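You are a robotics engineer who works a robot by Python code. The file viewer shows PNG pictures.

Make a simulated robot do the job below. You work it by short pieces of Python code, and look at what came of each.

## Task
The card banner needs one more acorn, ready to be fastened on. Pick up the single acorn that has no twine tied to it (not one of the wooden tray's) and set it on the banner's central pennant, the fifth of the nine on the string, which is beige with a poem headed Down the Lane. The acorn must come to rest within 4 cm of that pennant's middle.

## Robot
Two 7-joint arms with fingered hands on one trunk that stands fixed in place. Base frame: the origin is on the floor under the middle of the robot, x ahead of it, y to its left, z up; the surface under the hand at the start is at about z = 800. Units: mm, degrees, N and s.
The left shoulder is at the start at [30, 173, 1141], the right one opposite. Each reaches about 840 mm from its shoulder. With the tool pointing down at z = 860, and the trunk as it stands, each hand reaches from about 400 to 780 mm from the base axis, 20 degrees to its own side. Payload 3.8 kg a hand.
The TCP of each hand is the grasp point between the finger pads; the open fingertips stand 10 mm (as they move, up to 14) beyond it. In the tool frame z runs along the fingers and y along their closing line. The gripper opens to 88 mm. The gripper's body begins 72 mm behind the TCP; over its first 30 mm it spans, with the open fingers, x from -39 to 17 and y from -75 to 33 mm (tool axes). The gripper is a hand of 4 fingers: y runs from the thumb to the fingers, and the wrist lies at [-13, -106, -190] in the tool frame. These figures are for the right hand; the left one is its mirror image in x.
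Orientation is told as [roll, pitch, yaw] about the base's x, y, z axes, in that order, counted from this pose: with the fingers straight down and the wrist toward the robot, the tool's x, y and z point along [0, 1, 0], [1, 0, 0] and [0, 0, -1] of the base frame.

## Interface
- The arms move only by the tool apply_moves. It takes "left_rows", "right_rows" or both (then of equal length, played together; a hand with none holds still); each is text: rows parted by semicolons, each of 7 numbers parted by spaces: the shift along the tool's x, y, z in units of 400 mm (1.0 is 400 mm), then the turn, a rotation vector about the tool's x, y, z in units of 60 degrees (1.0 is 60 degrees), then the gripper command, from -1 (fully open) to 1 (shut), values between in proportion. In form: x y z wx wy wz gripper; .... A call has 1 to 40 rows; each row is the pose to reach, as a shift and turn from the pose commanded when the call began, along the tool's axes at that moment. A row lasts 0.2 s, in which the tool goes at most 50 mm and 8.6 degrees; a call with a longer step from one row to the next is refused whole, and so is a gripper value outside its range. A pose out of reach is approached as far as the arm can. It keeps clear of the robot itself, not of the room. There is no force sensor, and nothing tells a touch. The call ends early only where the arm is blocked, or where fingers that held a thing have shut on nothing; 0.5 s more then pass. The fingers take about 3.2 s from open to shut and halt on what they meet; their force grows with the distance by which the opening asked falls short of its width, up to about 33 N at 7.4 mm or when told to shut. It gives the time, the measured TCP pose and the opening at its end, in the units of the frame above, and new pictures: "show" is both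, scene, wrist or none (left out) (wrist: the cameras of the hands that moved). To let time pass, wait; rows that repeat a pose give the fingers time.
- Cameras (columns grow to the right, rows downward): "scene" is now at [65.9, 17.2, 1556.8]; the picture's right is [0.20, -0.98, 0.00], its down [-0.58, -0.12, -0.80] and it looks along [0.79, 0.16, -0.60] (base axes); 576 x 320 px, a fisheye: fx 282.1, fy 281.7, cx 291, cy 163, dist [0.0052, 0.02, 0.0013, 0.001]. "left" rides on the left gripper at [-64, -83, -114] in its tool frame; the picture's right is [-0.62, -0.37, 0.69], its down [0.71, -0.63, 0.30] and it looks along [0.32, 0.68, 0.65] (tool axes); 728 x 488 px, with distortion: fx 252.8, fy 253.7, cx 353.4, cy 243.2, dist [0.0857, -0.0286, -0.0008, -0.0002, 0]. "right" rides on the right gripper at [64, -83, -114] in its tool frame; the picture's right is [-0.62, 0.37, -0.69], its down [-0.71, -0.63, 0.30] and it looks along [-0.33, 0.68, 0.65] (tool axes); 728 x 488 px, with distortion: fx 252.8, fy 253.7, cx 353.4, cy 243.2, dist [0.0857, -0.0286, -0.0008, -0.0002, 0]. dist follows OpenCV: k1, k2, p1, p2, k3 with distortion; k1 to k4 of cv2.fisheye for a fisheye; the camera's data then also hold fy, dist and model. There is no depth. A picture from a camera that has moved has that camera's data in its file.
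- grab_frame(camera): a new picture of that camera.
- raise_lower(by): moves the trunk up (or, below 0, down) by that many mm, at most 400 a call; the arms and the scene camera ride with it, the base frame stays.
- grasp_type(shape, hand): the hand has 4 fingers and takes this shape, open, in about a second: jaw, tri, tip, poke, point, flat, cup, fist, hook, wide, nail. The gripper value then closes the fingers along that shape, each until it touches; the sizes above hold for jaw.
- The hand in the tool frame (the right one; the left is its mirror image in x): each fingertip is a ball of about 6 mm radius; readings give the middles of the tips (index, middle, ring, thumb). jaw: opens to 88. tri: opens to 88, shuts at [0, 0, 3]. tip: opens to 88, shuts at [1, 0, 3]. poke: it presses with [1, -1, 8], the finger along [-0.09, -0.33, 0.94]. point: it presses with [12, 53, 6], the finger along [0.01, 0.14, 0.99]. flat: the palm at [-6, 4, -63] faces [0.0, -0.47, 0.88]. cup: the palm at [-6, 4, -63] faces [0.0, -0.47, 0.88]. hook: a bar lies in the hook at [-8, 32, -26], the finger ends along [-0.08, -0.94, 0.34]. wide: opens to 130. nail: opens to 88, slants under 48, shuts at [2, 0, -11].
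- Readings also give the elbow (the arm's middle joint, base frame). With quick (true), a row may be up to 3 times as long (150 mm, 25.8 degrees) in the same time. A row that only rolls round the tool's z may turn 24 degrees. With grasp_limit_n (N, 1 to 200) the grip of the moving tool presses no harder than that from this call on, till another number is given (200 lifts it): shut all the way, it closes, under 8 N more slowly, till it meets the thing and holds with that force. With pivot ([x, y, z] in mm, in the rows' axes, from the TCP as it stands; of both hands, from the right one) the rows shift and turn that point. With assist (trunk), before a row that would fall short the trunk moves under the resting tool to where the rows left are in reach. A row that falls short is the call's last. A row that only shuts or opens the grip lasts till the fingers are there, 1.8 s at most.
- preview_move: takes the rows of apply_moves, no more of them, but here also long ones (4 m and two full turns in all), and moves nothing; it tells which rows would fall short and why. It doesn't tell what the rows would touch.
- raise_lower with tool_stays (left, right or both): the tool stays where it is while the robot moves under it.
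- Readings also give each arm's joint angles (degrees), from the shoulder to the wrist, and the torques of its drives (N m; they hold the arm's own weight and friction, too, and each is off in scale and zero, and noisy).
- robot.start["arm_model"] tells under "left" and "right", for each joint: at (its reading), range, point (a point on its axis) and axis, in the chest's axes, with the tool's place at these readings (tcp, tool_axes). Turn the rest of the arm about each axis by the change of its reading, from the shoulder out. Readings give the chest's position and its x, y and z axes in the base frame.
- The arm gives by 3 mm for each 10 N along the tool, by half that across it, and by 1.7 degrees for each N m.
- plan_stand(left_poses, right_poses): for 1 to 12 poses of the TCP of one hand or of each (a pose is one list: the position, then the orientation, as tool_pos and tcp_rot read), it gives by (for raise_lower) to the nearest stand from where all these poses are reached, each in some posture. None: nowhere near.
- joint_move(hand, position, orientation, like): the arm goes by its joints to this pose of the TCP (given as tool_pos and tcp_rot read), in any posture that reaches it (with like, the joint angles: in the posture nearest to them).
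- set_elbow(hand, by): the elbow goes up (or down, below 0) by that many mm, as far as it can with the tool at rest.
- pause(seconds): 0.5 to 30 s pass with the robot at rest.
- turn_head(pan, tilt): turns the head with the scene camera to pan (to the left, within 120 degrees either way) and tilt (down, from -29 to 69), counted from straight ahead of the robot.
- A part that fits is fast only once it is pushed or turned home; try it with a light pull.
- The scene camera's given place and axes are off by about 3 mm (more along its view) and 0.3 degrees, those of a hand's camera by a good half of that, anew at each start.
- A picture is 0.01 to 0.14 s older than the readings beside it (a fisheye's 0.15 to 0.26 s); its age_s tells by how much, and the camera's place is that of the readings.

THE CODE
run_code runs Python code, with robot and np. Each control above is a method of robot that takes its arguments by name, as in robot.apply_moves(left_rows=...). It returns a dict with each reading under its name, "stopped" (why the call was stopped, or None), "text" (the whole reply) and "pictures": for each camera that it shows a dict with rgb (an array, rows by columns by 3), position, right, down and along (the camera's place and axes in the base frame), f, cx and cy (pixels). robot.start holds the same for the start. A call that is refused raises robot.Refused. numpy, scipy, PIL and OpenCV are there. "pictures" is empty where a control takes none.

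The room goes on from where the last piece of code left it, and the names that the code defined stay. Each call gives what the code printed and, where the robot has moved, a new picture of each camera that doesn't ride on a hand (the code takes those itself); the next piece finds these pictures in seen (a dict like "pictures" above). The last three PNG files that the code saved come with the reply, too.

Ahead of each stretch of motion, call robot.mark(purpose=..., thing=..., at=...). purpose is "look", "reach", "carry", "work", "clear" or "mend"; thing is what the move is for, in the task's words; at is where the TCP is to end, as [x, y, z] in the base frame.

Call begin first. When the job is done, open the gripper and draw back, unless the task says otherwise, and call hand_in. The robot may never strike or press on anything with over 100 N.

Request:
begin()

```text
The code runs in /workdir/runs/start0.
clock: 0.0
left_tool_pos: [457.0, 270.1, 1018.9]
left_tcp_rot: [0.0, 0.1, 0.0]
left_grip_width: 87.6
left_shape: jaw
left_fingertips: [[-5.0, 47.8, 1.7], [8.7, 50.4, 2.7], [22.9, 50.0, -0.3], [-0.1, -49.8, 0.7]]
left_joint angles: [-11.5, 15.3, -28.5, 125.9, -1.0, -0.3, -19.3]
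left_joint torques: [-1.77, -10.14, 0.26, -4.09, 0.21, -0.37, 0.13]
left_elbow: [144.6, 270.0, 1429.0]
right_tool_pos: [572.4, -159.4, 1005.3]
right_tcp_rot: [0.0, 0.0, -0.1]
right_grip_width: 87.7
right_shape: jaw
right_fingertips: [[4.5, 49.5, 1.7], [-8.5, 49.9, 3.3], [-23.1, 50.2, -0.1], [0.5, -49.5, 0.8]]
right_joint angles: [-24.8, 37.7, -29.5, 103.5, -22.9, 6.3, 21.8]
right_joint torques: [-4.95, -8.8, -0.46, -5.46, -0.13, -0.53, 0.15]
right_elbow: [236.4, -182.8, 1390.1]
trunk travel left (down, up): [-148.0, 442.0]
chest position: [0.1, 0.3, 1139.5]
chest axes: [[1.0, -0.0002, -0.0003], [0.0002, 1.0, 0.0], [0.0003, 0.0, 1.0]]
head pan, tilt: [11.4, 36.6]
at 0 s; pictures: scene
```

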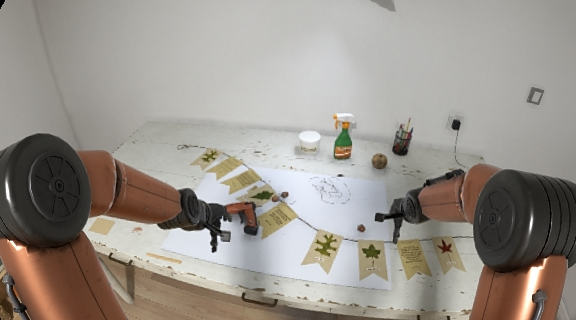

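```python
from PIL import Image
import cv2
print(robot.start.keys())
pics={}
for c in ['scene','left','right']:
    r=robot.grab_frame(camera=c)
    p=r['pictures'][c]
    pics[c]=p
    print({k:v for k,v in p.items() if k!='rgb'})
    im=Image.fromarray(p['rgb'])
    s=3 if c=='scene' else 2
    im.resize((im.width*s,im.height*s),Image.LANCZOS).save(f'{c}0.png')
print(robot.start['arm_model'])
```

```text
dict_keys(['stopped', 'text', 'clock', 'left_tool_pos', 'left_tcp_rot', 'left_grip_width', 'left_shape', 'left_fingertips', 'left_joint angles', 'left_joint torques', 'left_elbow', 'right_tool_pos', 'right_tcp_rot', 'right_grip_width', 'right_shape', 'right_fingertips', 'right_joint angles', 'right_joint torques', 'right_elbow', 'trunk travel left (down, up)', 'chest position', 'chest axes', 'head pan, tilt', 'pictures', 'arm_model'])
{'position': array([  65.9,   17.2, 1556.8]), 'right': array([ 0.1968, -0.9804,  0.    ]), 'down': array([-0.5845, -0.1173, -0.8028]), 'along': array([ 0.7871,  0.158 , -0.5962]), 'f': 282.1, 'cx': 291.0, 'cy': 163.0, 'fy': 281.7, 'dist': array([0.0052, 0.02  , 0.0013, 0.001 ]), 'model': 'fisheye', 'age_s': 0.156}
{'position': array([ 372.6,  204. , 1133.3]), 'right': array([-0.3696, -0.6187, -0.6932]), 'down': array([-0.6301,  0.7152, -0.3024]), 'along': array([ 0.6829,  0.325 , -0.6543]), 'f': 252.8, 'cx': 353.4, 'cy': 243.2, 'fy': 253.7, 'dist': array([ 0.0857, -0.0286, -0.0008, -0.0002,  0.    ]), 'model': 'radial', 'age_s': 0.038}
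{'position': array([ 488. ,  -94.1, 1119.4]), 'right': array([ 0.3689, -0.6201,  0.6924]), 'down': array([-0.6307, -0.7142, -0.3035]), 'along': array([ 0.6826, -0.3248, -0.6546]), 'f': 252.8, 'cx': 353.4, 'cy': 243.2, 'fy': 253.7, 'dist': array([ 0.0857, -0.0286, -0.0008, -0.0002,  0.    ]), 'model': 'radial', 'age_s': 0.048}
{'left': {'at': [-11.45, 15.27, -28.5, 125.91, -1.01, -0.27, -19.28], 'range': [[-129.0, 129.0], [-84.0, 118.0], [-147.0, 147.0], [2.0, 147.0], [-164.0, 164.0], [-115.0, 115.0], [-172.0, 172.0]], 'point': [[29.7, 119.2, -148.3], [29.7, 173.4, 0.3], [54.6, 200.6, 89.7], [145.7, 271.4, 286.9], [229.3, 283.5, 230.5], [350.5, 283.2, 68.4], [392.6, 283.1, 12.5]], 'axis': [[-0.0003, 0.3429, 0.9394], [0.1986, 0.9207, -0.336], [-0.2578, -0.2817, -0.9242], [-0.2767, 0.938, -0.2087], [-0.5986, 0.0017, 0.8011], [-0.2634, 0.944, -0.1988], [-0.6021, 0.0001, 0.7984]], 'slides': [False, False, False, False, False, False, False], 'tcp': [456.4, 270.5, -121.4], 'tool_axes': [[0.0002, 1.0, 0.0], [1.0, -0.0002, 0.0004], [0.0004, 0.0, -1.0]]}, 'right': {'at': [-24.81, 37.67, -29.52, 103.52, -22.92, 6.25, 21.79], 'range': [[-129.0, 129.0], [-84.0, 118.0], [-147.0, 147.0], [2.0, 147.0], [-164.0, 164.0], [-115.0, 115.0], [-172.0, 172.0]], 'point': [[29.7, -119.3, -148.3], [29.7, -173.5, 0.3], [83.3, -176.5, 80.7], [238.0, -182.2, 248.7], [328.7, -179.2, 203.1], [466.2, -171.1, 54.8], [508.4, -171.1, -1.1]], 'axis': [[0.0003, 0.3429, -0.9394], [-0.4196, 0.8527, 0.3112], [0.5545, -0.0306, 0.8316], [-0.011, 0.999, 0.0441], [0.6794, 0.0398, -0.7327], [-0.2959, 0.9286, -0.2238], [0.6022, -0.0006, -0.7984]], 'slides': [False, False, False, False, False, False, False], 'tcp': [572.2, -158.6, -135.0], 'tool_axes': [[0.0006, 1.0, -0.0003], [1.0, -0.0006, 0.0005], [0.0005, -0.0003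, -1.0]]}}
at 0 s; pictures: scene0.png, left0.png, right0.png
```

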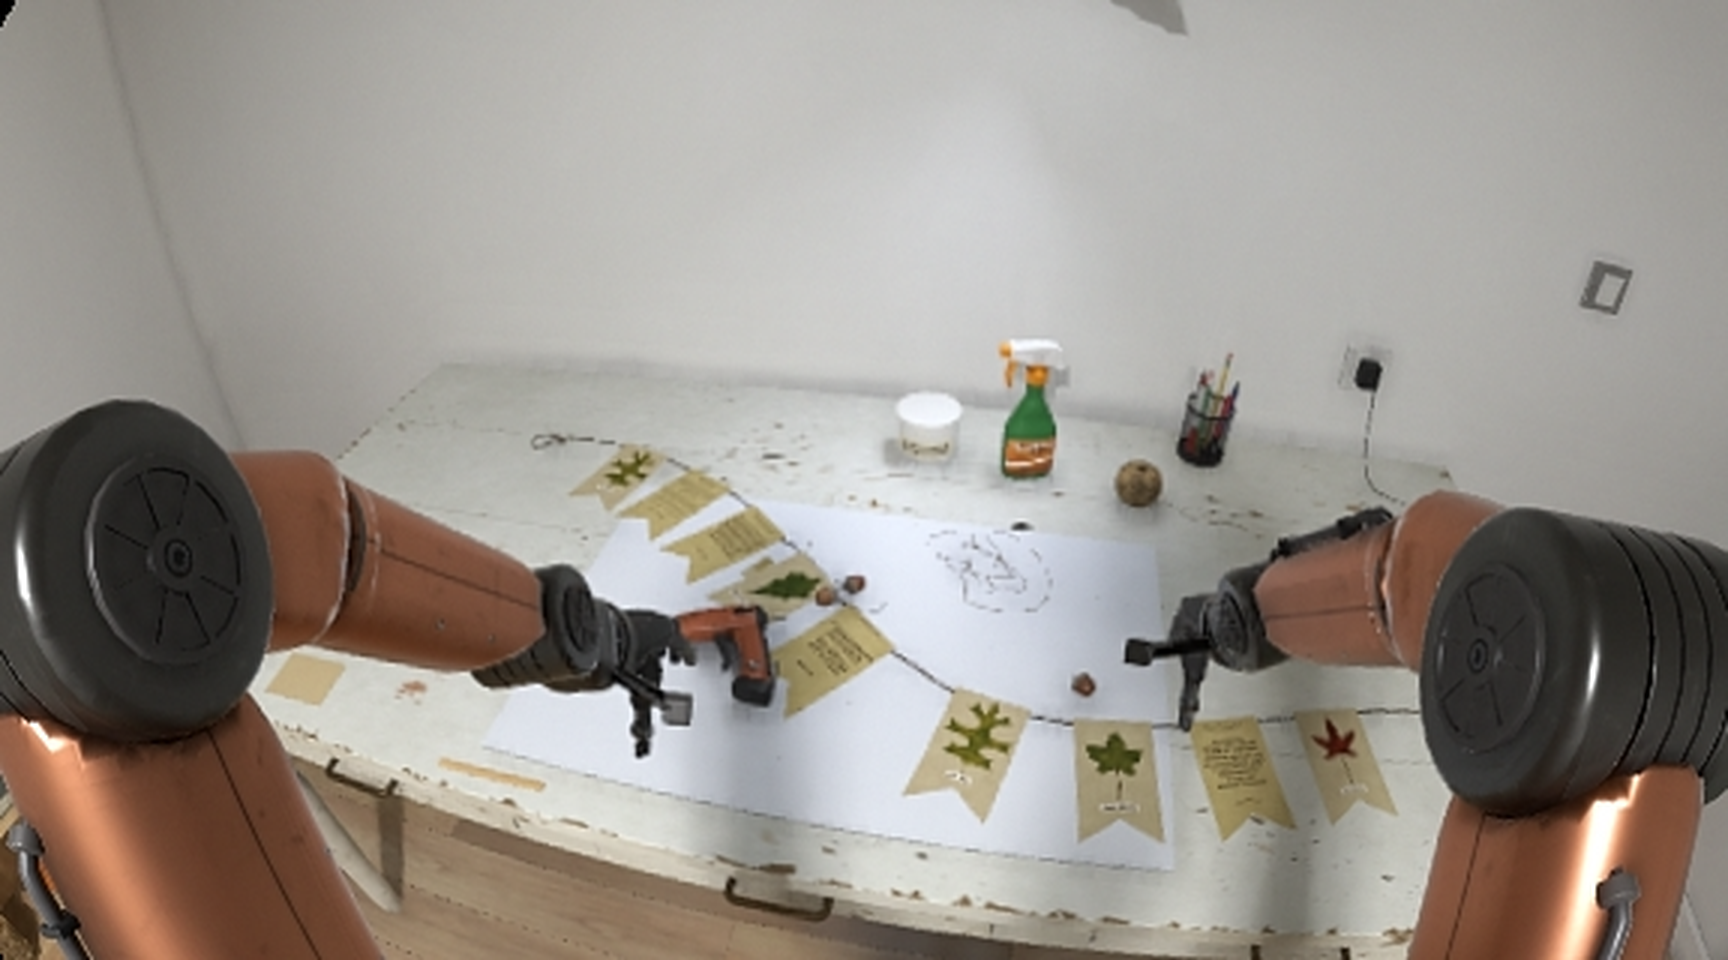

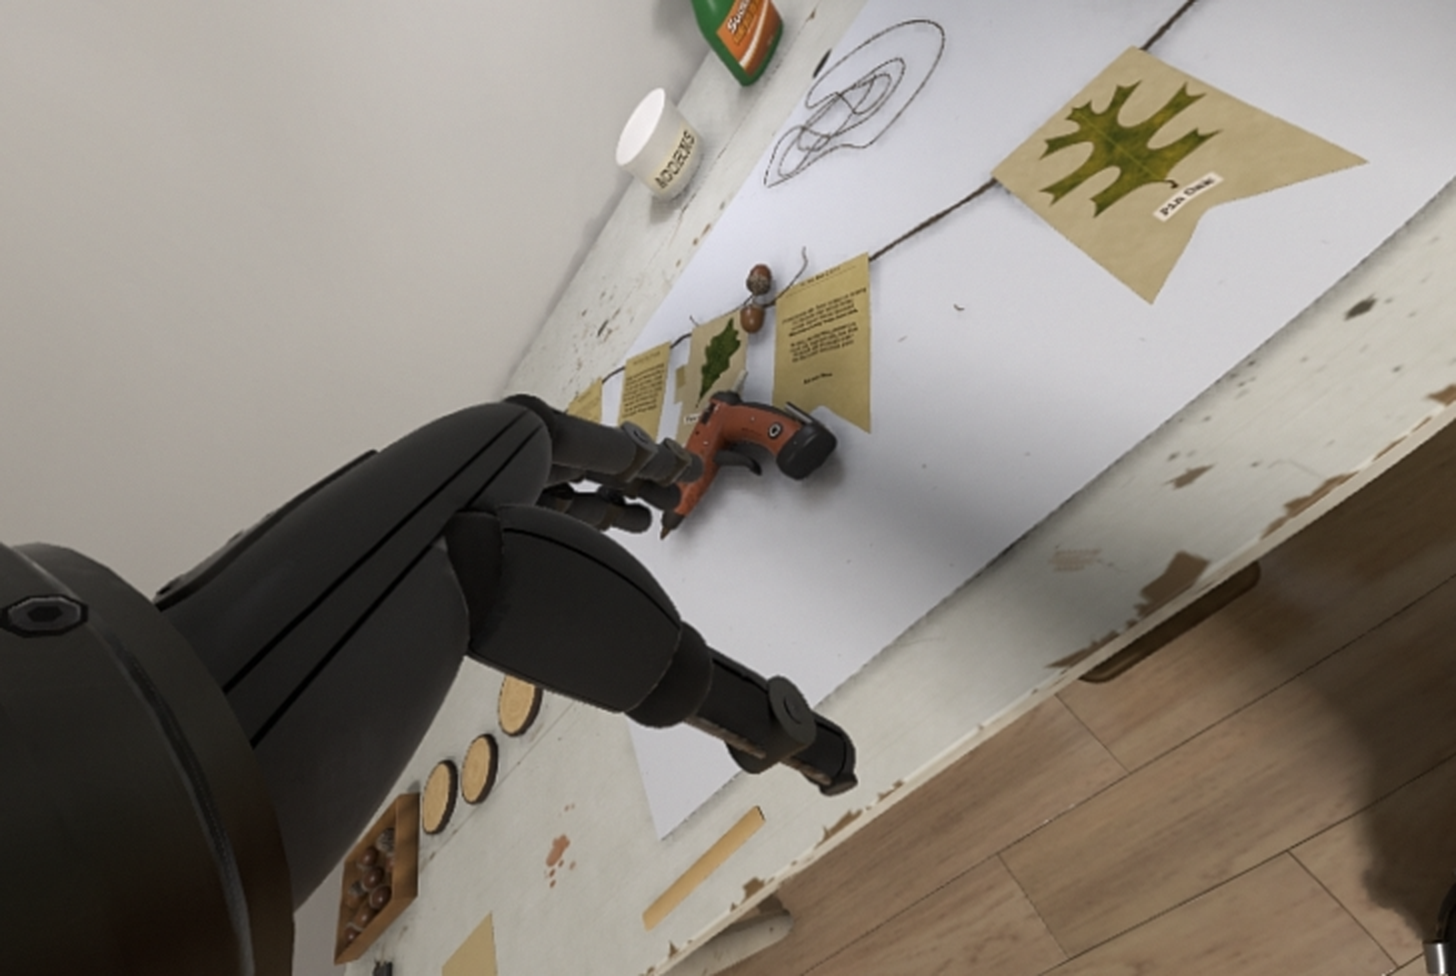

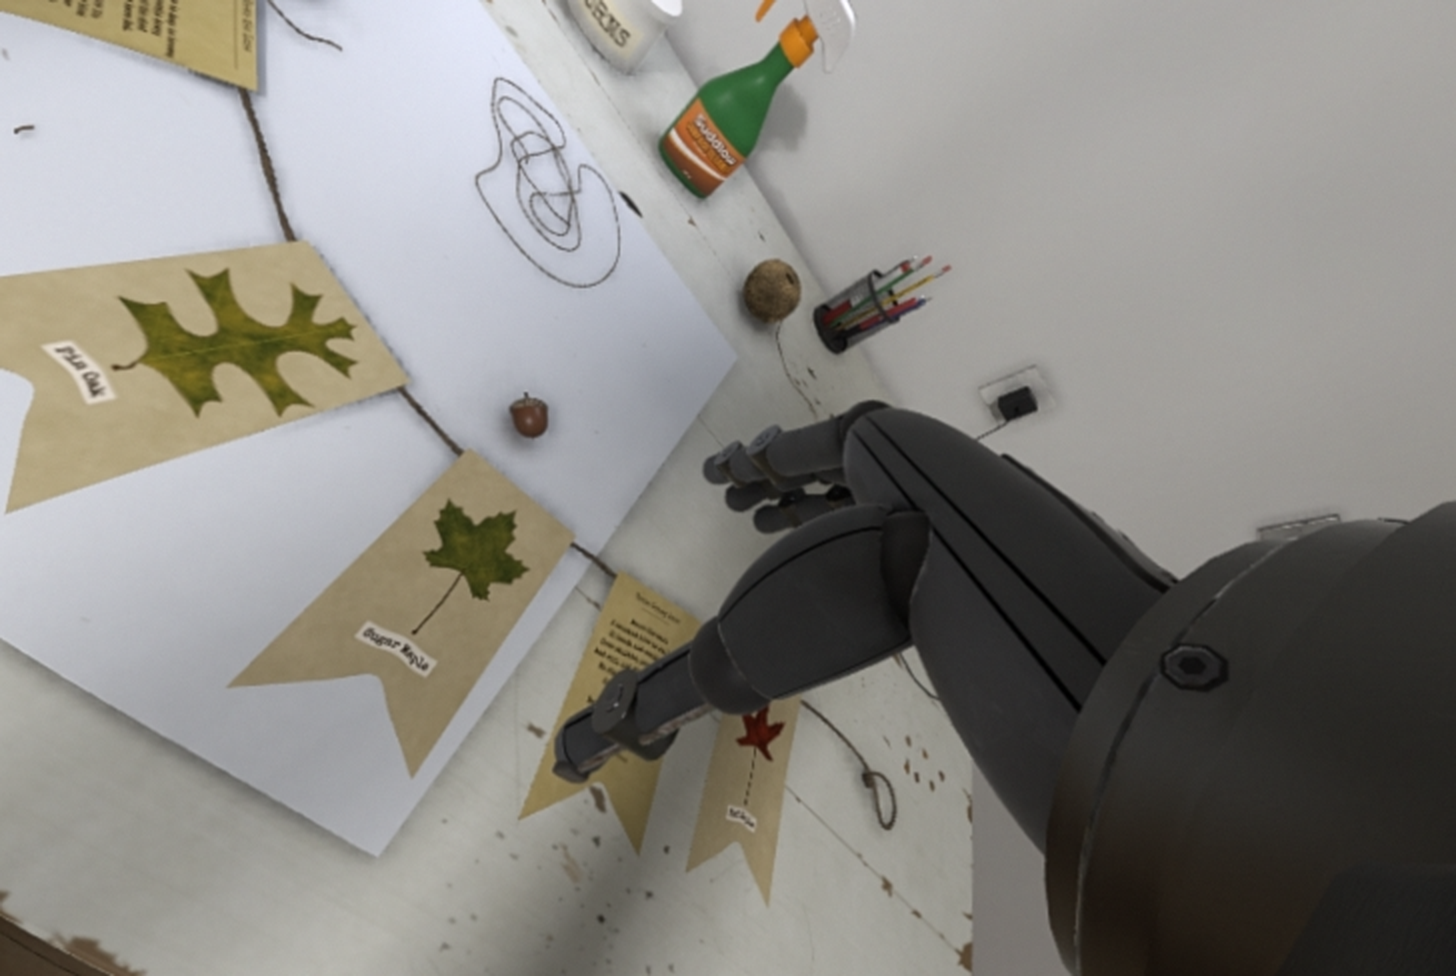

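```python
def ray(p,u,v):
    K=np.array([[p['f'],0,p['cx']],[0,p['fy'],p['cy']],[0,0,1.]])
    pt=np.array([[[u,v]]],float)
    if p['model']=='fisheye':
        x=cv2.fisheye.undistortPoints(pt,K,np.array(p['dist'],float))[0,0]
    else:
        x=cv2.undistortPointsIter(pt,K,np.array(p['dist'],float),None,None,(3,100,1e-9))[0,0]
    d=x[0]*p['right']+x[1]*p['down']+p['along']
    return np.array(p['position'],float),d/np.linalg.norm(d)
def onz(p,u,v,z):
    o,d=ray(p,u,v); return o+d*(z-o[2])/d[2]
def proj(p,X):
    X=np.atleast_2d(np.array(X,float))-p['position']
    c=np.stack([X@p['right'],X@p['down'],X@p['along']],1)
    K=np.array([[p['f'],0,p['cx']],[0,p['fy'],p['cy']],[0,0,1.]])
    if p['model']=='fisheye':
        return cv2.fisheye.projectPoints(c[None],np.zeros(3),np.zeros(3),K,np.array(p['dist'],float))[0].reshape(-1,2)
    return cv2.projectPoints(c,np.zeros(3),np.zeros(3),K,np.array(p['dist'],float))[0].reshape(-1,2)
def tri(*obs):
    A=np.zeros((3,3));b=np.zeros(3);rs=[]
    for p,u,v in obs:
        o,d=ray(p,u,v);M=np.eye(3)-np.outer(d,d);A+=M;b+=M@o;rs.append((o,M))
    X=np.linalg.solve(A,b)
    return X,[round(float(np.linalg.norm(M@(X-o))),1) for o,M in rs]
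from PIL import ImageDraw
def crop(p,x0,y0,x1,y1,s,name,step=10,pts=None):
    im=Image.fromarray(p['rgb']).crop((x0,y0,x1,y1)).resize(((x1-x0)*s,(y1-y0)*s),Image.BICUBIC)
    d=ImageDraw.Draw(im)
    for x in range((x0//step+1)*step,x1,step):
        X=(x-x0+.5)*s; d.line([(X,0),(X,8)],fill='red'); d.text((X+2,8),str(x),fill='red')
    for y in range((y0//step+1)*step,y1,step):
        Y=(y-y0+.5)*s; d.line([(0,Y),(8,Y)],fill='red'); d.text((10,Y-5),str(y),fill='red')
    if pts is not None:
        for u,v in pts:
            X=(u-x0+.5)*s;Y=(v-y0+.5)*s; d.ellipse([X-3,Y-3,X+3,Y+3],outline='cyan')
    im.save(name)
crop(pics['right'],235,180,295,240,14,'a.png')
crop(pics['left'],355,110,455,245,8,'b.png')
crop(pics['scene'],245,180,400,290,9,'c.png')
```

```text
at 0 s; pictures: a.png, b.png, c.png
```

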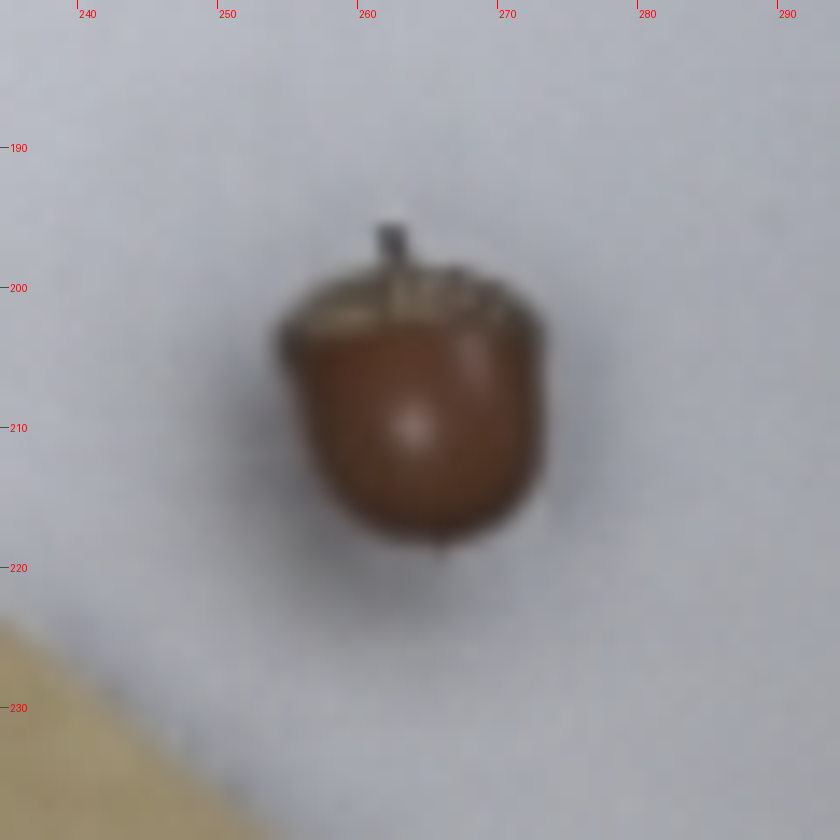

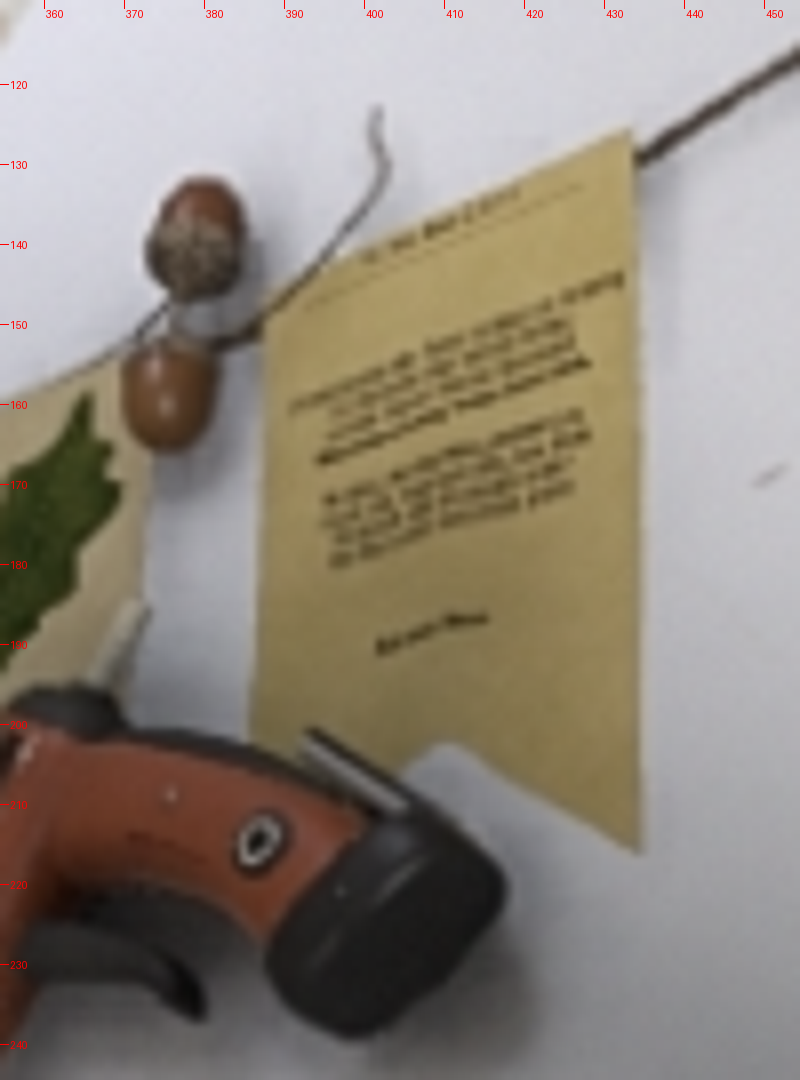

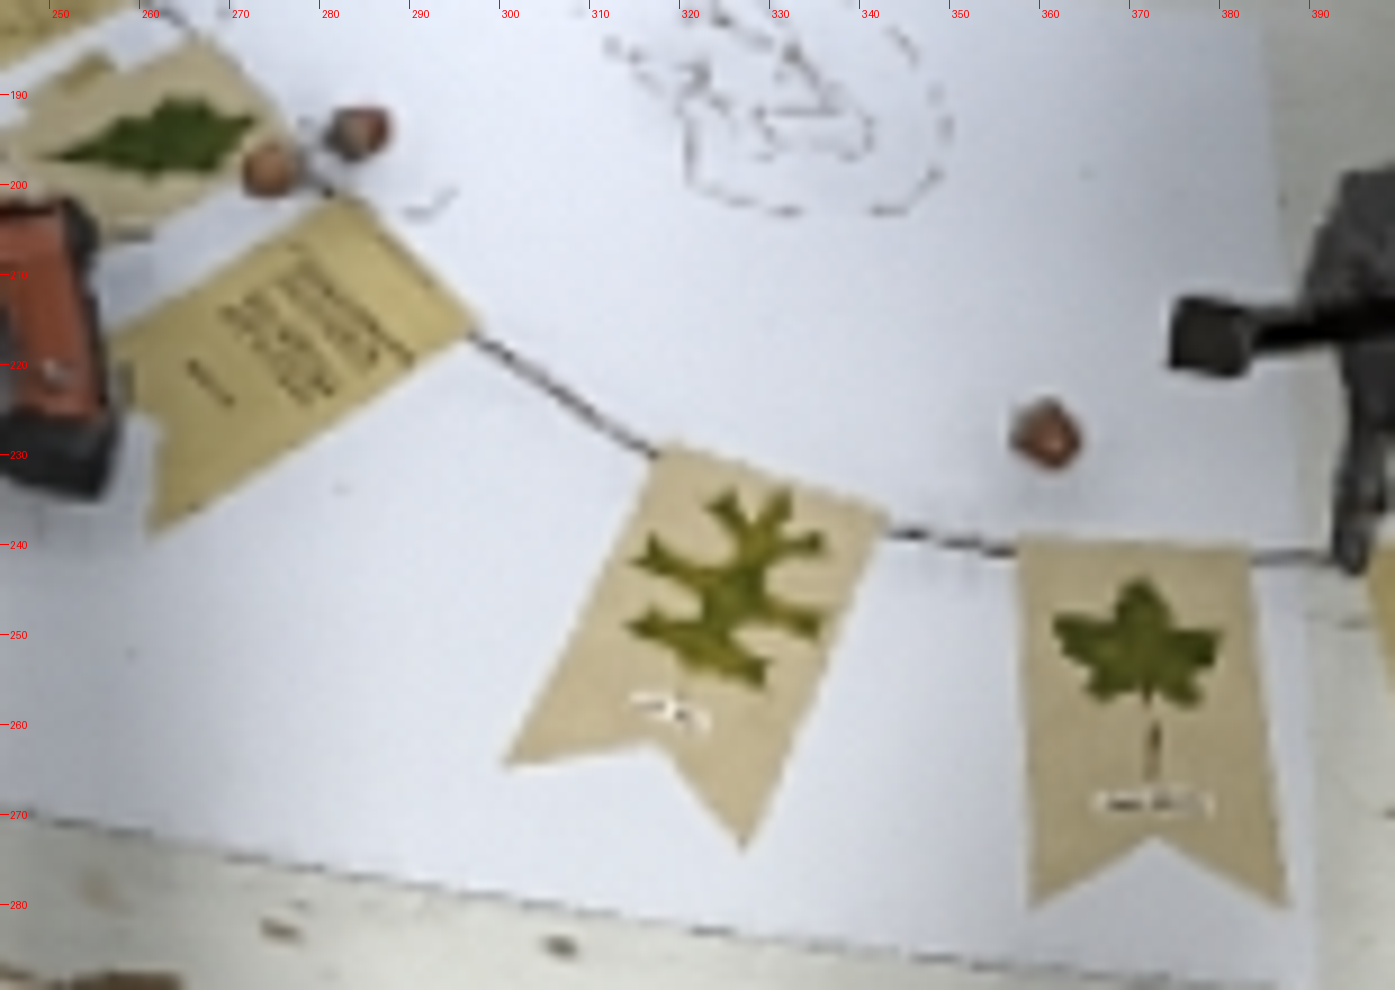

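```python
S,L,Rr=pics['scene'],pics['left'],pics['right']
print('acorn',tri((S,360.8,227.7),(Rr,264.2,208.3)))
print('p5 TR',tri((S,297.7,215),(L,433.2,125.3),(Rr,128.5,45)))
print('p5 BR',tri((S,261,239.3),(L,434.8,216.3)))
print('p6 TL',tri((S,318,228.2),(L,495.5,87),(Rr,152.5,119.5)))
print('p6 TR',tri((S,343.3,236.7),(L,566,22.5),(Rr,204.5,192)))
print('p6 BL',tri((S,300.3,264.8),(L,576.5,151.5)))
print('p6 BR',tri((S,327.2,274.2),(L,684,80),(Rr,3,256)))
print('p7 BL',tri((S,359,280.7),(Rr,113,343.5)))
print('p7 BR',tri((S,387.8,280.7),(Rr,206,389)))
for z in (800,803):
    print(z,[onz(L,u,v,z).round(0) for u,v in [(387.6,147),(433.2,125.3),(434.8,216.3),(410,202)]])
    print([onz(S,u,v,z).round(0) for u,v in [(283,200),(297.7,215),(261,239.3),(262,226.5)]])
for z in (812,815):
    print([onz(Rr,u,v,z).round(1) for u,v in [(262.4,196),(262.8,199),(266,219),(254.2,203.5),(273.4,203),(256.4,210),(273.3,210)]])
print('gun label',tri((S,250.5,221),(L,386.7,214.7)))
# top-down rectification
def topdown(p,z,x0,x1,y0,y1,s,name):
    xs=np.arange(x1,x0,-1/s);ys=np.arange(y1,y0,-1/s)
    XX,YY=np.meshgrid(xs,ys,indexing='ij')
    P=np.stack([XX.ravel(),YY.ravel(),np.full(XX.size,z)],1)
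    uv=proj(p,P).astype(np.float32)
    c=P-p['position']; a=c@p['along']; bad=(a<=0)|(np.hypot(c@p['right'],c@p['down'])>1.75*a)
    uv[bad]=-10
    im=cv2.remap(p['rgb'],uv[:,0].reshape(XX.shape),uv[:,1].reshape(XX.shape),cv2.INTER_CUBIC)
    im=Image.fromarray(im);d=ImageDraw.Draw(im)
    st=50 if x1-x0>200 else 10
    for x in range(int(np.ceil(x0/st))*st,x1,st):
        d.line([(0,(x1-x)*s),(10,(x1-x)*s)],fill='red');d.text((12,(x1-x)*s-5),str(x),fill='red')
    for y in range(int(np.ceil(y0/st))*st,y1,st):
        d.line([((y1-y)*s,0),((y1-y)*s,10)],fill='red');d.text(((y1-y)*s-8,12),str(y),fill='red')
    im.save(name)
topdown(S,801,400,900,-250,450,2,'a.png')
topdown(L,801,400,900,-250,450,2,'b.png')
topdown(Rr,801,400,900,-250,450,2,'c.png')
```

```text
acorn (array([705.32550014, -96.39851491, 832.3486405 ]), [2.6, 2.6])
p5 TR (array([741.20813597, 124.23981864, 816.86286245]), [4.6, 2.6, 3.2])
p5 BR (array([598.56753507, 222.80732294, 831.72884546]), [0.3, 0.3])
p6 TL (array([691.03447504,  46.09175559, 818.38971145]), [4.0, 2.0, 2.2])
p6 TR (array([668.92547698, -40.81399236, 819.84865487]), [2.1, 0.6, 2.0])
p6 BL (array([535.07192045,  82.59707164, 820.65100943]), [0.1, 0.1])
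p6 BR (array([520.44546862,  -5.03805967, 812.6892667 ]), [2.7, 1.7, 1.8])
p7 BL (array([ 513.52236052, -101.12835985,  808.50444149]), [0.6, 0.6])
p7 BR (array([ 520.29249733, -188.47080007,  813.90220686]), [0.4, 0.4])
800 [array([830., 191., 800.]), array([762., 117., 800.]), array([622., 225., 800.]), array([681., 236., 800.])]
[array([825., 201., 800.]), array([758., 131., 800.]), array([622., 232., 800.]), array([678., 244., 800.])]
803 [array([826., 191., 803.]), array([759., 118., 803.]), array([620., 225., 803.]), array([678., 235., 803.])]
[array([822., 200., 803.]), array([756., 131., 803.]), array([620., 231., 803.]), array([676., 243., 803.])]
[array([730.8, -84.5, 812. ]), array([727.6, -87.8, 812. ]), array([ 707.4, -110.3,  812. ]), array([711.7, -85.3, 812. ]), array([ 736.5, -101.1,  812. ]), array([706.7, -93.4, 812. ]), array([ 727.5, -108. ,  812. ])]
[array([728.4, -84.6, 815. ]), array([725.3, -87.9, 815. ]), array([ 705.3, -110.1,  815. ]), array([709.5, -85.4, 815. ]), array([ 734., -101.,  815.]), array([704.5, -93.4, 815. ]), array([ 725.1, -107.9,  815. ])]
gun label (array([637.52105235, 266.03180824, 867.18276129]), [1.1, 1.1])
at 0 s; pictures: a.png, b.png, c.png
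```

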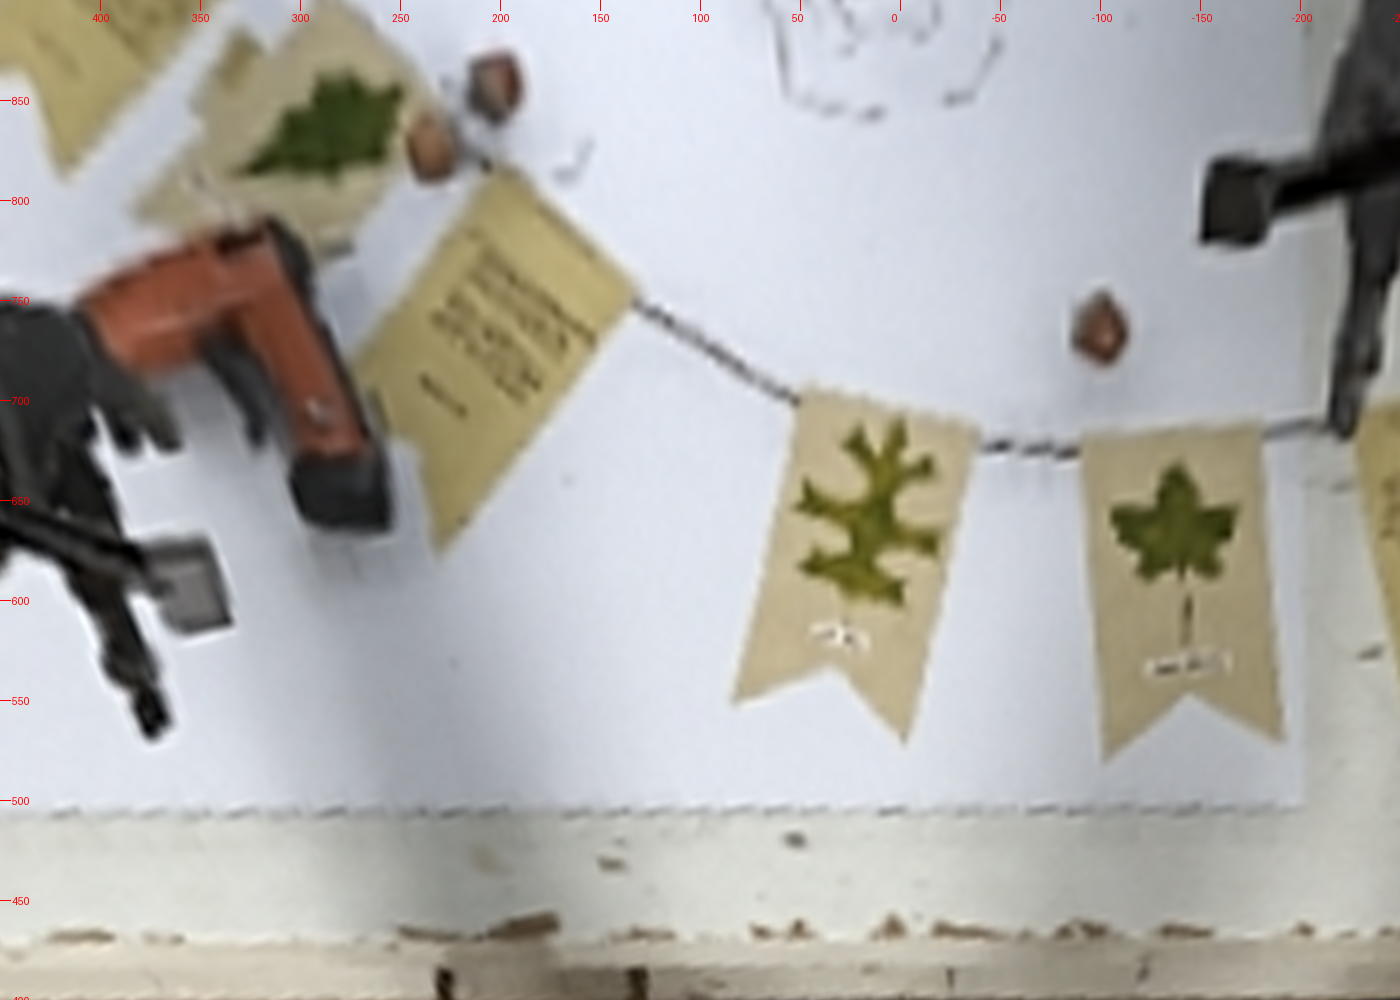

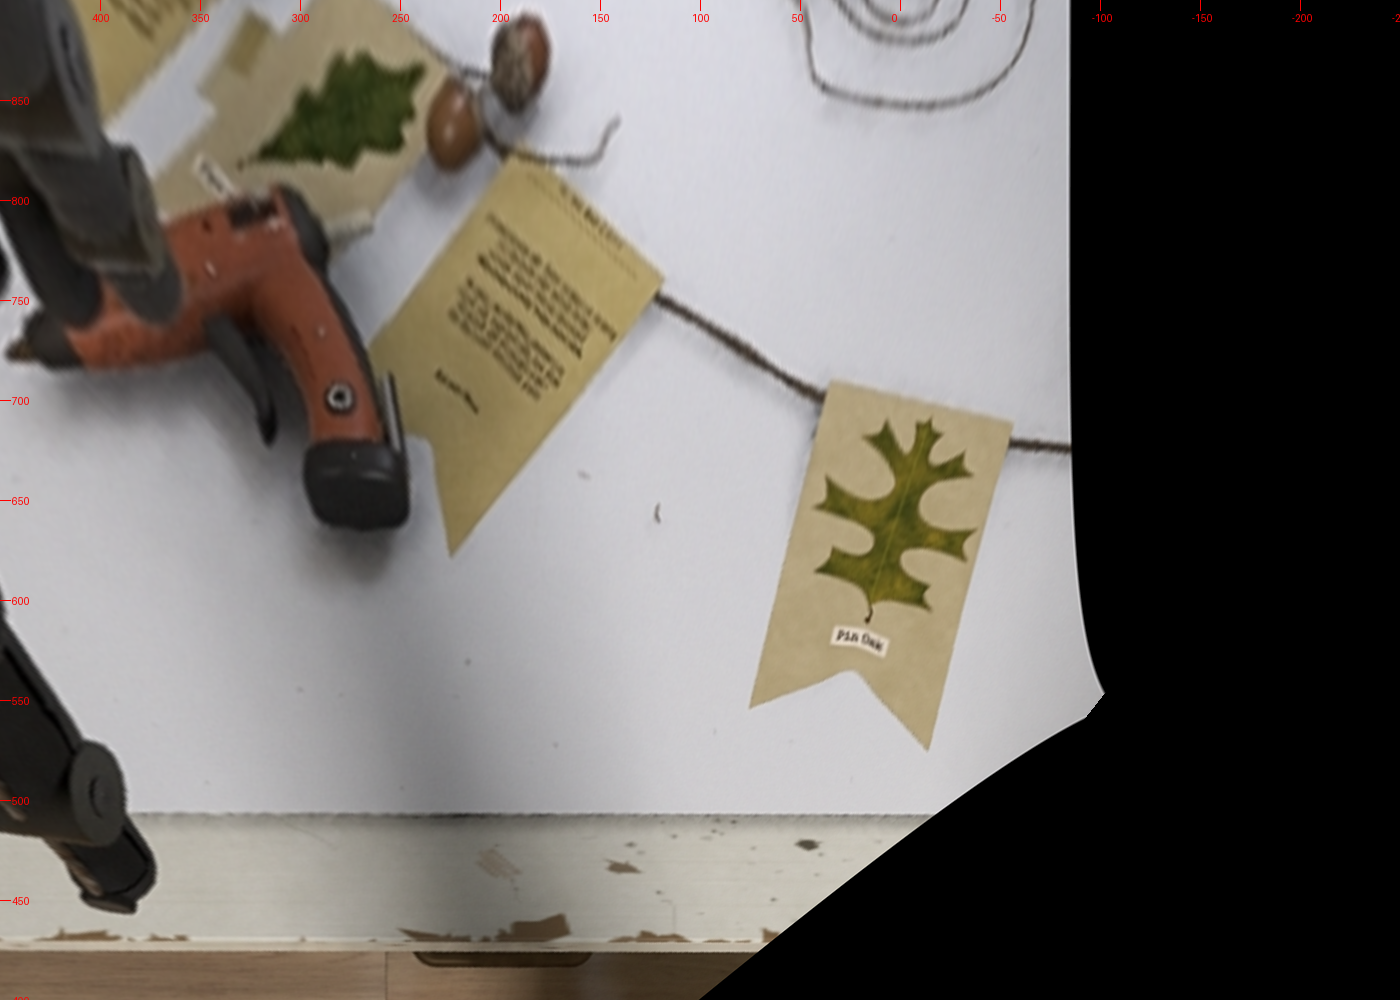

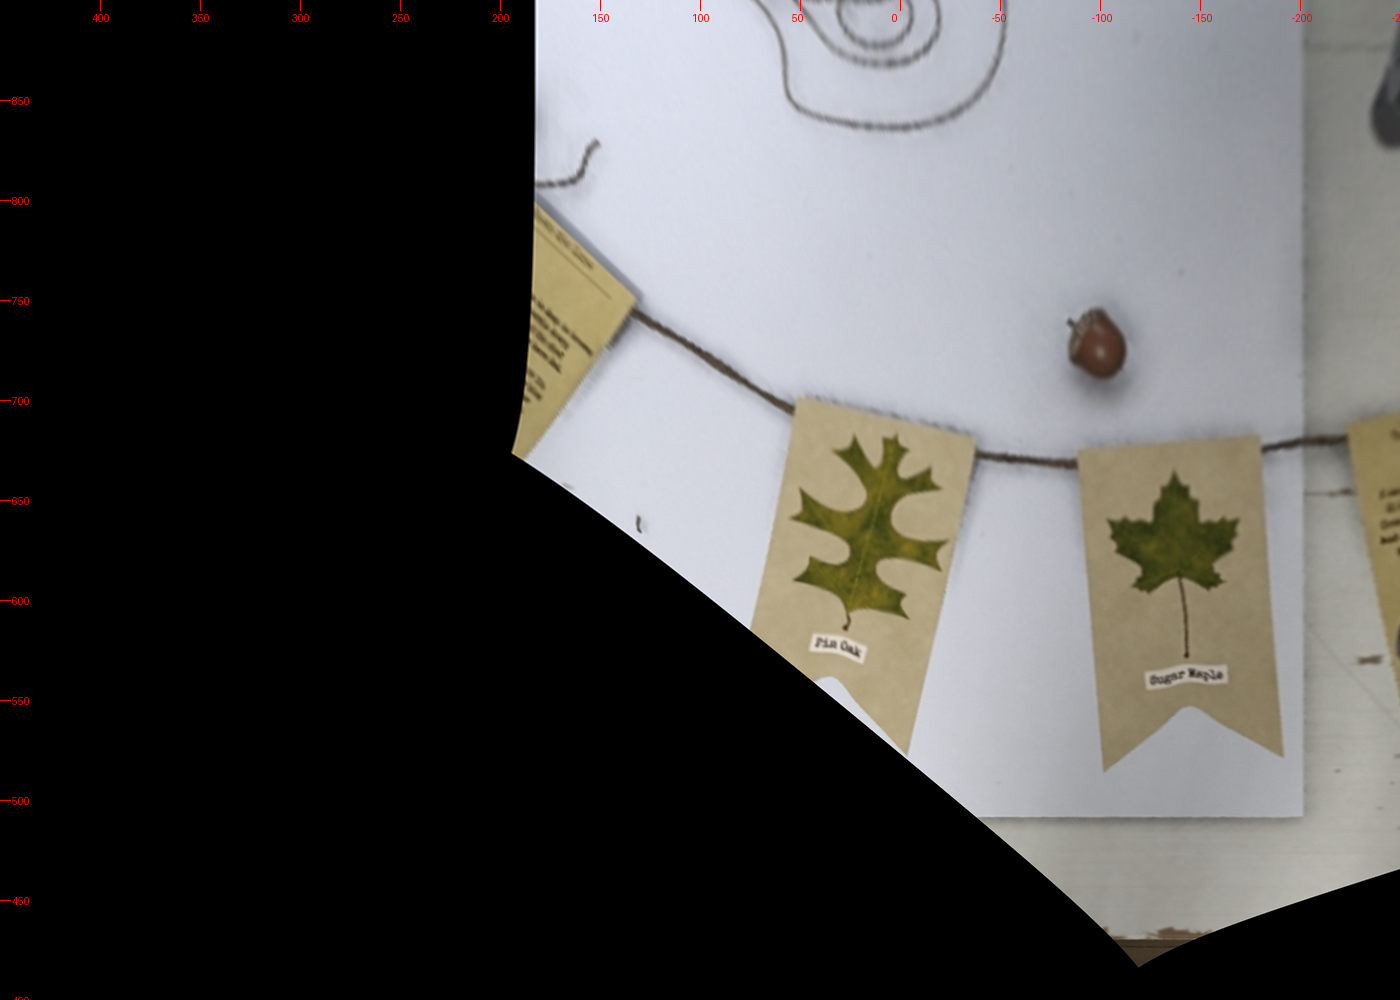

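```python
def td2px(p,c,r,z=801,x1=900,y1=450,s=2):
    return (p,*proj(p,[x1-r/s,y1-c/s,z])[0])
for n,a,b in [('speck',(657,513),(640,524)),('p6BR',(928,750),(907,755)),('p6TL',(829,380),(797,398)),('p6TR',(1013,423),(976,438)),('stem',(869,620),(846,627)),('twine end',(617,120),(597,142)),('p5TR',(664,279),(637,299)),('notch',(853,671),(830,677))]:
    print(n,tri(td2px(L,*a),td2px(Rr,*b)))
from scipy.spatial.transform import Rotation as Rot, Slerp
R0=np.array([[0,1,0],[1,0,0],[0,0,-1.]]).T
def Rof(rpy): return Rot.from_euler('xyz',rpy,degrees=True).as_matrix()@R0
for yaw in (-45,-20,0,20,45,60):
  for pitch in (0,-15):
    print(yaw,pitch,robot.plan_stand(right_poses=[[710,-99,828,0,pitch,yaw]])['text'][:150].replace('\n',' '),'|',robot.plan_stand(right_poses=[[715,195,828,0,pitch,yaw]])['text'][:150].replace('\n',' '))
```

```text
speck (array([634.36950229, 123.80390944, 810.73790636]), [1.0, 1.0])
p6BR (array([520.73622927,  -6.79699534, 811.71122565]), [0.6, 0.6])
p6TL (array([690.85753446,  44.3099879 , 818.19217674]), [1.2, 1.2])
p6TR (array([669.66244899, -41.26714737, 820.30648494]), [0.4, 0.4])
stem (array([582.50774895,  22.33486906, 812.93400756]), [0.3, 0.3])
twine end (array([818.77298415, 143.72119658, 813.40865237]), [2.2, 2.2])
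p5TR (array([739.94311737, 121.90744134, 816.36130978]), [1.7, 1.7])
notch (array([558.26933767,  29.99861867, 812.76152197]), [0.5, 0.5])
-45 0 by: None | by: None
-45 -15 by: -100.0 | by: None
-20 0 by: -100.0 | by: None
-20 -15 by: -100.0 | by: None
0 0 by: -100.0 | by: None
0 -15 by: -100.0 | by: None
20 0 by: -100.0 | by: None
20 -15 by: -100.0 | by: None
45 0 by: None | by: None
45 -15 by: -100.0 | by: None
60 0 by: None | by: None
60 -15 by: None | by: None
at 0 s; pictures: scene
```

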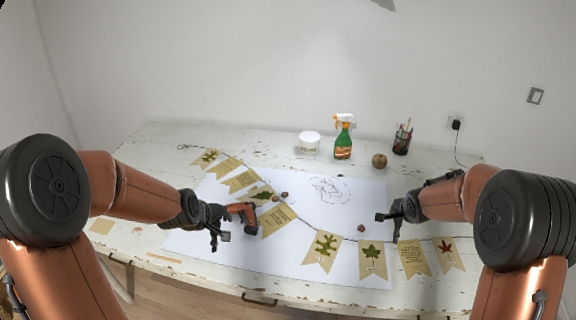

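```python
for z in (822,824,826):
    print(z,[onz(Rr,u,v,z).round(1)[:2] for u,v in [(262.4,196),(262.8,199),(266,219),(264.4,208.6)]], onz(S,360.8,227.7,z).round(1))
o,d1=ray(Rr,256.3,210);_,d2=ray(Rr,273.3,209);D=np.linalg.norm(np.array([708,-99,824])-o);print('dia',np.linalg.norm(d1-d2)*D)
o,d1=ray(Rr,254.2,204);_,d2=ray(Rr,273.4,202.5);print('cap dia',np.linalg.norm(d1-d2)*D)
c=[onz(L,u,v,z) for u,v,z in [(387.6,147,817),(433.2,125.3,817),(434.8,216.3,812),(410,202,813)]];print(np.round(c),(c[0]+c[2])/2)
for yaw in (-45,-35,-25):
  for pitch in (0,-5,-10,-15,-20):
    print(yaw,pitch,[robot.plan_stand(left_poses=[[708,-99,827,roll,pitch,yaw],[712,205,829,roll,pitch,yaw+25]])['text'][:50].replace('\n',' ') for roll in (0,10,20)])
```

```text
822 [array([722.9, -84.8]), array([719.8, -88. ]), array([ 700.3, -109.7]), array([710.4, -98.6])] [717.2 -96.6 822. ]
824 [array([721.3, -84.8]), array([718.2, -88.1]), array([ 698.9, -109.6]), array([708.9, -98.5])] [715.4 -96.3 824. ]
826 [array([719.7, -84.9]), array([716.7, -88.1]), array([ 697.4, -109.5]), array([707.4, -98.5])] [713.6 -96.  826. ]
dia 21.43782980287744
cap dia 24.155044613331302
[[806. 191. 817.]
 [743. 122. 817.]
 [613. 224. 812.]
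 [669. 234. 813.]] [709.68806061 207.72905353 814.5       ]
-45 0 ['by: None', 'by: None', 'by: None']
-45 -5 ['by: None', 'by: None', 'by: None']
-45 -10 ['by: None', 'by: None', 'by: -100.0']
-45 -15 ['by: None', 'by: -100.0', 'by: -100.0']
-45 -20 ['by: None', 'by: -100.0', 'by: -100.0']
-35 0 ['by: None', 'by: None', 'by: None']
-35 -5 ['by: None', 'by: None', 'by: None']
-35 -10 ['by: None', 'by: None', 'by: -100.0']
-35 -15 ['by: -100.0', 'by: -100.0', 'by: -100.0']
-35 -20 ['by: -100.0', 'by: -100.0', 'by: -100.0']
-25 0 ['by: None', 'by: None', 'by: None']
-25 -5 ['by: None', 'by: None', 'by: None']
-25 -10 ['by: None', 'by: None', 'by: None']
-25 -15 ['by: -100.0', 'by: -100.0', 'by: -100.0']
-25 -20 ['by: -100.0', 'by: -100.0', 'by: -100.0']
at 0 s; pictures: scene
```

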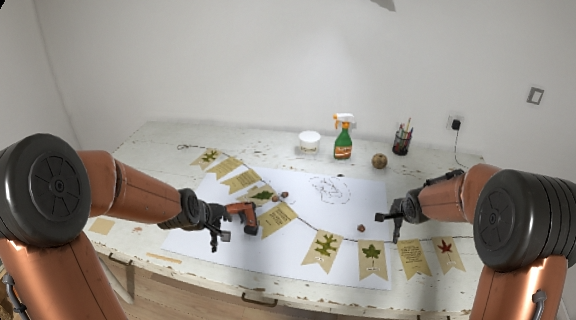

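```python
state=dict(robot.start)
def cur(h): return np.array(state[h+'_tool_pos'],float),Rof(state[h+'_tcp_rot'])
def rows(p0,Ra,poses):
    out=[]
    for p,R,g in poses:
        d=Ra.T@(np.array(p)-p0)/400; w=Rot.from_matrix(Ra.T@R).as_rotvec(degrees=True)/60
        out.append(' '.join(f'{x:.5f}' for x in [*d,*w,g]))
    return '; '.join(out)
p0,Ra=cur('left')
for rpy in [(0,-15,-35),(0,-20,-35),(10,-15,-45),(20,-10,-45),(20,-15,-45),(0,-10,-25),(0,-15,-25)]:
    r=robot.preview_move(left_rows=rows(p0,Ra,[([690,-90,900],Rof(rpy),0),([710,-99,827],Rof(rpy),0)]))
    print(rpy,r['text'])
p0,Ra=cur('right')
for rpy in [(0,-15,25),(0,-25,25),(0,-35,25)]:
    r=robot.preview_move(right_rows=rows(p0,Ra,[([710,200,827],Rof(rpy),0)]))
    print('R',rpy,r['text'])
```

```text
(0, -15, -35) every row is in reach
left fingertips at the last pose, as now bent (base frame): [[746.0, -130.0, 838.0], [755.0, -119.0, 838.0], [763.0, -107.0, 840.0], [671.0, -71.0, 813.0]]
(0, -20, -35) every row is in reach
left fingertips at the last pose, as now bent (base frame): [[745.0, -129.0, 842.0], [754.0, -119.0, 842.0], [762.0, -107.0, 845.0], [672.0, -72.0, 809.0]]
(10, -15, -45) every row is in reach
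left fingertips at the last pose, as now bent (base frame): [[741.0, -136.0, 837.0], [751.0, -126.0, 839.0], [759.0, -116.0, 844.0], [676.0, -64.0, 813.0]]
(20, -10, -45) every row is in reach
left fingertips at the last pose, as now bent (base frame): [[742.0, -136.0, 832.0], [751.0, -127.0, 836.0], [759.0, -117.0, 844.0], [676.0, -64.0, 818.0]]
(20, -15, -45) every row is in reach
left fingertips at the last pose, as now bent (base frame): [[741.0, -136.0, 837.0], [751.0, -126.0, 841.0], [758.0, -116.0, 848.0], [676.0, -64.0, 814.0]]
(0, -10, -25) every row is in reach
left fingertips at the last pose, as now bent (base frame): [[752.0, -124.0, 834.0], [759.0, -111.0, 833.0], [764.0, -99.0, 836.0], [666.0, -78.0, 818.0]]
(0, -15, -25) every row is in reach
left fingertips at the last pose, as now bent (base frame): [[751.0, -123.0, 838.0], [758.0, -111.0, 838.0], [763.0, -98.0, 840.0], [666.0, -78.0, 813.0]]
R (0, -15, 25) right hand would fall short: row 1 (row 1: the arm is stretched; short by 27.0 mm and 2.0 degrees; no clear posture reaches the last pose from here; with assist the robot looks for a place from which the rows are in reach)
right fingertips at the last pose, as now bent (base frame): [[751.0, 226.0, 838.0], [758.0, 214.0, 837.0], [763.0, 201.0, 840.0], [666.0, 181.0, 813.0]]
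R (0, -25, 25) right hand would fall short: row 1 (row 1: the arm is stretched; short by 5.0 mm and 0.0 degrees; the last pose is in reach with the trunk moved by -50.0 mm; with assist the robot looks for a place from which the rows are in reach)
right fingertips at the last pose, as now bent (base frame): [[749.0, 225.0, 846.0], [756.0, 212.0, 845.0], [761.0, 199.0, 848.0], [669.0, 182.0, 805.0]]
R (0, -35, 25) every row is in reach
right fingertips at the last pose, as now bent (base frame): [[745.0, 223.0, 853.0], [752.0, 211.0, 853.0], [757.0, 197.0, 856.0], [673.0, 184.0, 797.0]]
at 0 s; pictures: scene
```

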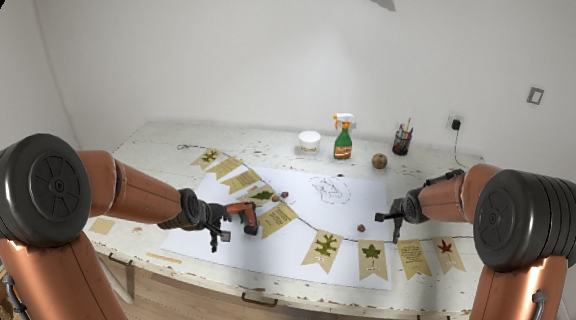

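```python
p0,Ra=cur('left')
for rpy in [(0,0,-25),(0,0,-40),(0,-5,-40),(0,-8,-40),(0,-10,-40),(5,-8,-40),(10,-5,-40)]:
    r=robot.preview_move(left_rows=rows(p0,Ra,[([700,-92,880],Rof(rpy),0),([710,-99,825],Rof(rpy),0),([720,-103,825],Rof(rpy),0),([730,-107,825],Rof(rpy),0)]))
    print(rpy,r['text'].split('\n')[0])
am=robot.start['arm_model']
def fk(h,q,chest=np.array([0,0,1139.5])):
    m=am[h];P=[np.array(p,float) for p in m['point']]+[np.array(m['tcp'],float)];A=[np.array(a,float) for a in m['axis']];T=np.array(m['tool_axes']).T
    for i in range(7):
        R=Rot.from_rotvec(A[i]/np.linalg.norm(A[i])*np.radians(q[i]-m['at'][i])).as_matrix()
        for j in range(i+1,8): P[j]=P[i]+R@(P[j]-P[i])
        for j in range(i+1,7): A[j]=R@A[j]
        T=R@T
    return np.array(P)+chest,T
from scipy.optimize import least_squares
def ik(h,p,R,q0):
    rg=np.array(am[h]['range'])
    def f(q):
        P,T=fk(h,q);return np.r_[P[-1]-p,Rot.from_matrix(R.T@T).as_rotvec(degrees=True)*3,(q-q0)*0.01]
    s=least_squares(f,q0,bounds=(rg[:,0],rg[:,1]));return s.x,np.linalg.norm(s.fun[:6])
for rpy in [(0,-5,-40),(0,-10,-40),(5,-10,-40)]:
    q,e=ik('left',np.array([710,-99,825]),Rof(rpy),np.array(am['left']['at']));print(rpy,q.round(),round(e,2));print(fk('left',q)[0].round().tolist(), 'cam',(np.array([710,-99,825])+Rof(rpy)@[-64,-83,-114]).round())
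print(fk('right',am['right']['at'])[0].round().tolist())
```

```text
(0, 0, -25) left hand would fall short: row 2, 3, 4 (row 2: the arm is stretched; short by 38.0 mm and 0.0 degrees; no clear posture reaches the last pose from here; with assist the robot looks for a place from which the rows are in reach)
(0, 0, -40) left hand would fall short: row 1, 2, 3, 4 (row 1: the arm is stretched; short by 6.0 mm and 1.0 degrees; no clear posture reaches the last pose from here; with assist the robot looks for a place from which the rows are in reach)
(0, -5, -40) left hand would fall short: row 2, 3, 4 (row 2: the arm is stretched; short by 27.0 mm and 0.0 degrees; no clear posture reaches the last pose from here; with assist the robot looks for a place from which the rows are in reach)
(0, -8, -40) left hand would fall short: row 2, 3, 4 (row 2: the arm is stretched; short by 10.0 mm and 0.0 degrees; no clear posture reaches the last pose from here; with assist the robot looks for a place from which the rows are in reach)
(0, -10, -40) left hand would fall short: row 3, 4 (row 3: the arm is stretched; short by 12.0 mm and 0.0 degrees; no clear posture reaches the last pose from here; with assist the robot looks for a place from which the rows are in reach)
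(5, -8, -40) left hand would fall short: row 3, 4 (row 3: the arm is stretched; short by 10.0 mm and 0.0 degrees; no clear posture reaches the last pose from here; with assist the robot looks for a place from which the rows are in reach)
(10, -5, -40) left hand would fall short: row 3, 4 (row 3: the arm is stretched; short by 12.0 mm and 0.0 degrees; no clear posture reaches the last pose from here; with assist the robot looks for a place from which the rows are in reach)
(0, -5, -40) [-13. 102.  -4.  13.   9.  31. -38.] 9.7
[[30.0, 119.0, 991.0], [30.0, 173.0, 1140.0], [122.0, 147.0, 1129.0], [332.0, 79.0, 1069.0], [430.0, 55.0, 1069.0], [611.0, -9.0, 1003.0], [649.0, -39.0, 952.0], [703.0, -97.0, 827.0]] cam [598. -88. 931.]
(0, -10, -40) [-11. 102.  -2.  13.  14.  28. -44.] 1.62
[[30.0, 119.0, 991.0], [30.0, 173.0, 1140.0], [122.0, 149.0, 1127.0], [332.0, 83.0, 1064.0], [431.0, 61.0, 1063.0], [611.0, -1.0, 993.0], [650.0, -34.0, 946.0], [709.0, -99.0, 825.0]] cam [591. -83. 923.]
(5, -10, -40) [-13.  96.  -0.  26.   5.  19. -40.] 0.03
[[30.0, 119.0, 991.0], [30.0, 173.0, 1140.0], [124.0, 150.0, 1137.0], [339.0, 85.0, 1097.0], [436.0, 58.0, 1084.0], [602.0, -14.0, 994.0], [645.0, -43.0, 946.0], [710.0, -99.0, 825.0]] cam [586. -91. 917.]
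[[30.0, -119.0, 991.0], [30.0, -174.0, 1140.0], [83.0, -176.0, 1220.0], [238.0, -182.0, 1388.0], [329.0, -179.0, 1343.0], [466.0, -171.0, 1194.0], [508.0, -171.0, 1138.0], [572.0, -159.0, 1004.0]]
at 0 s; pictures: scene
```

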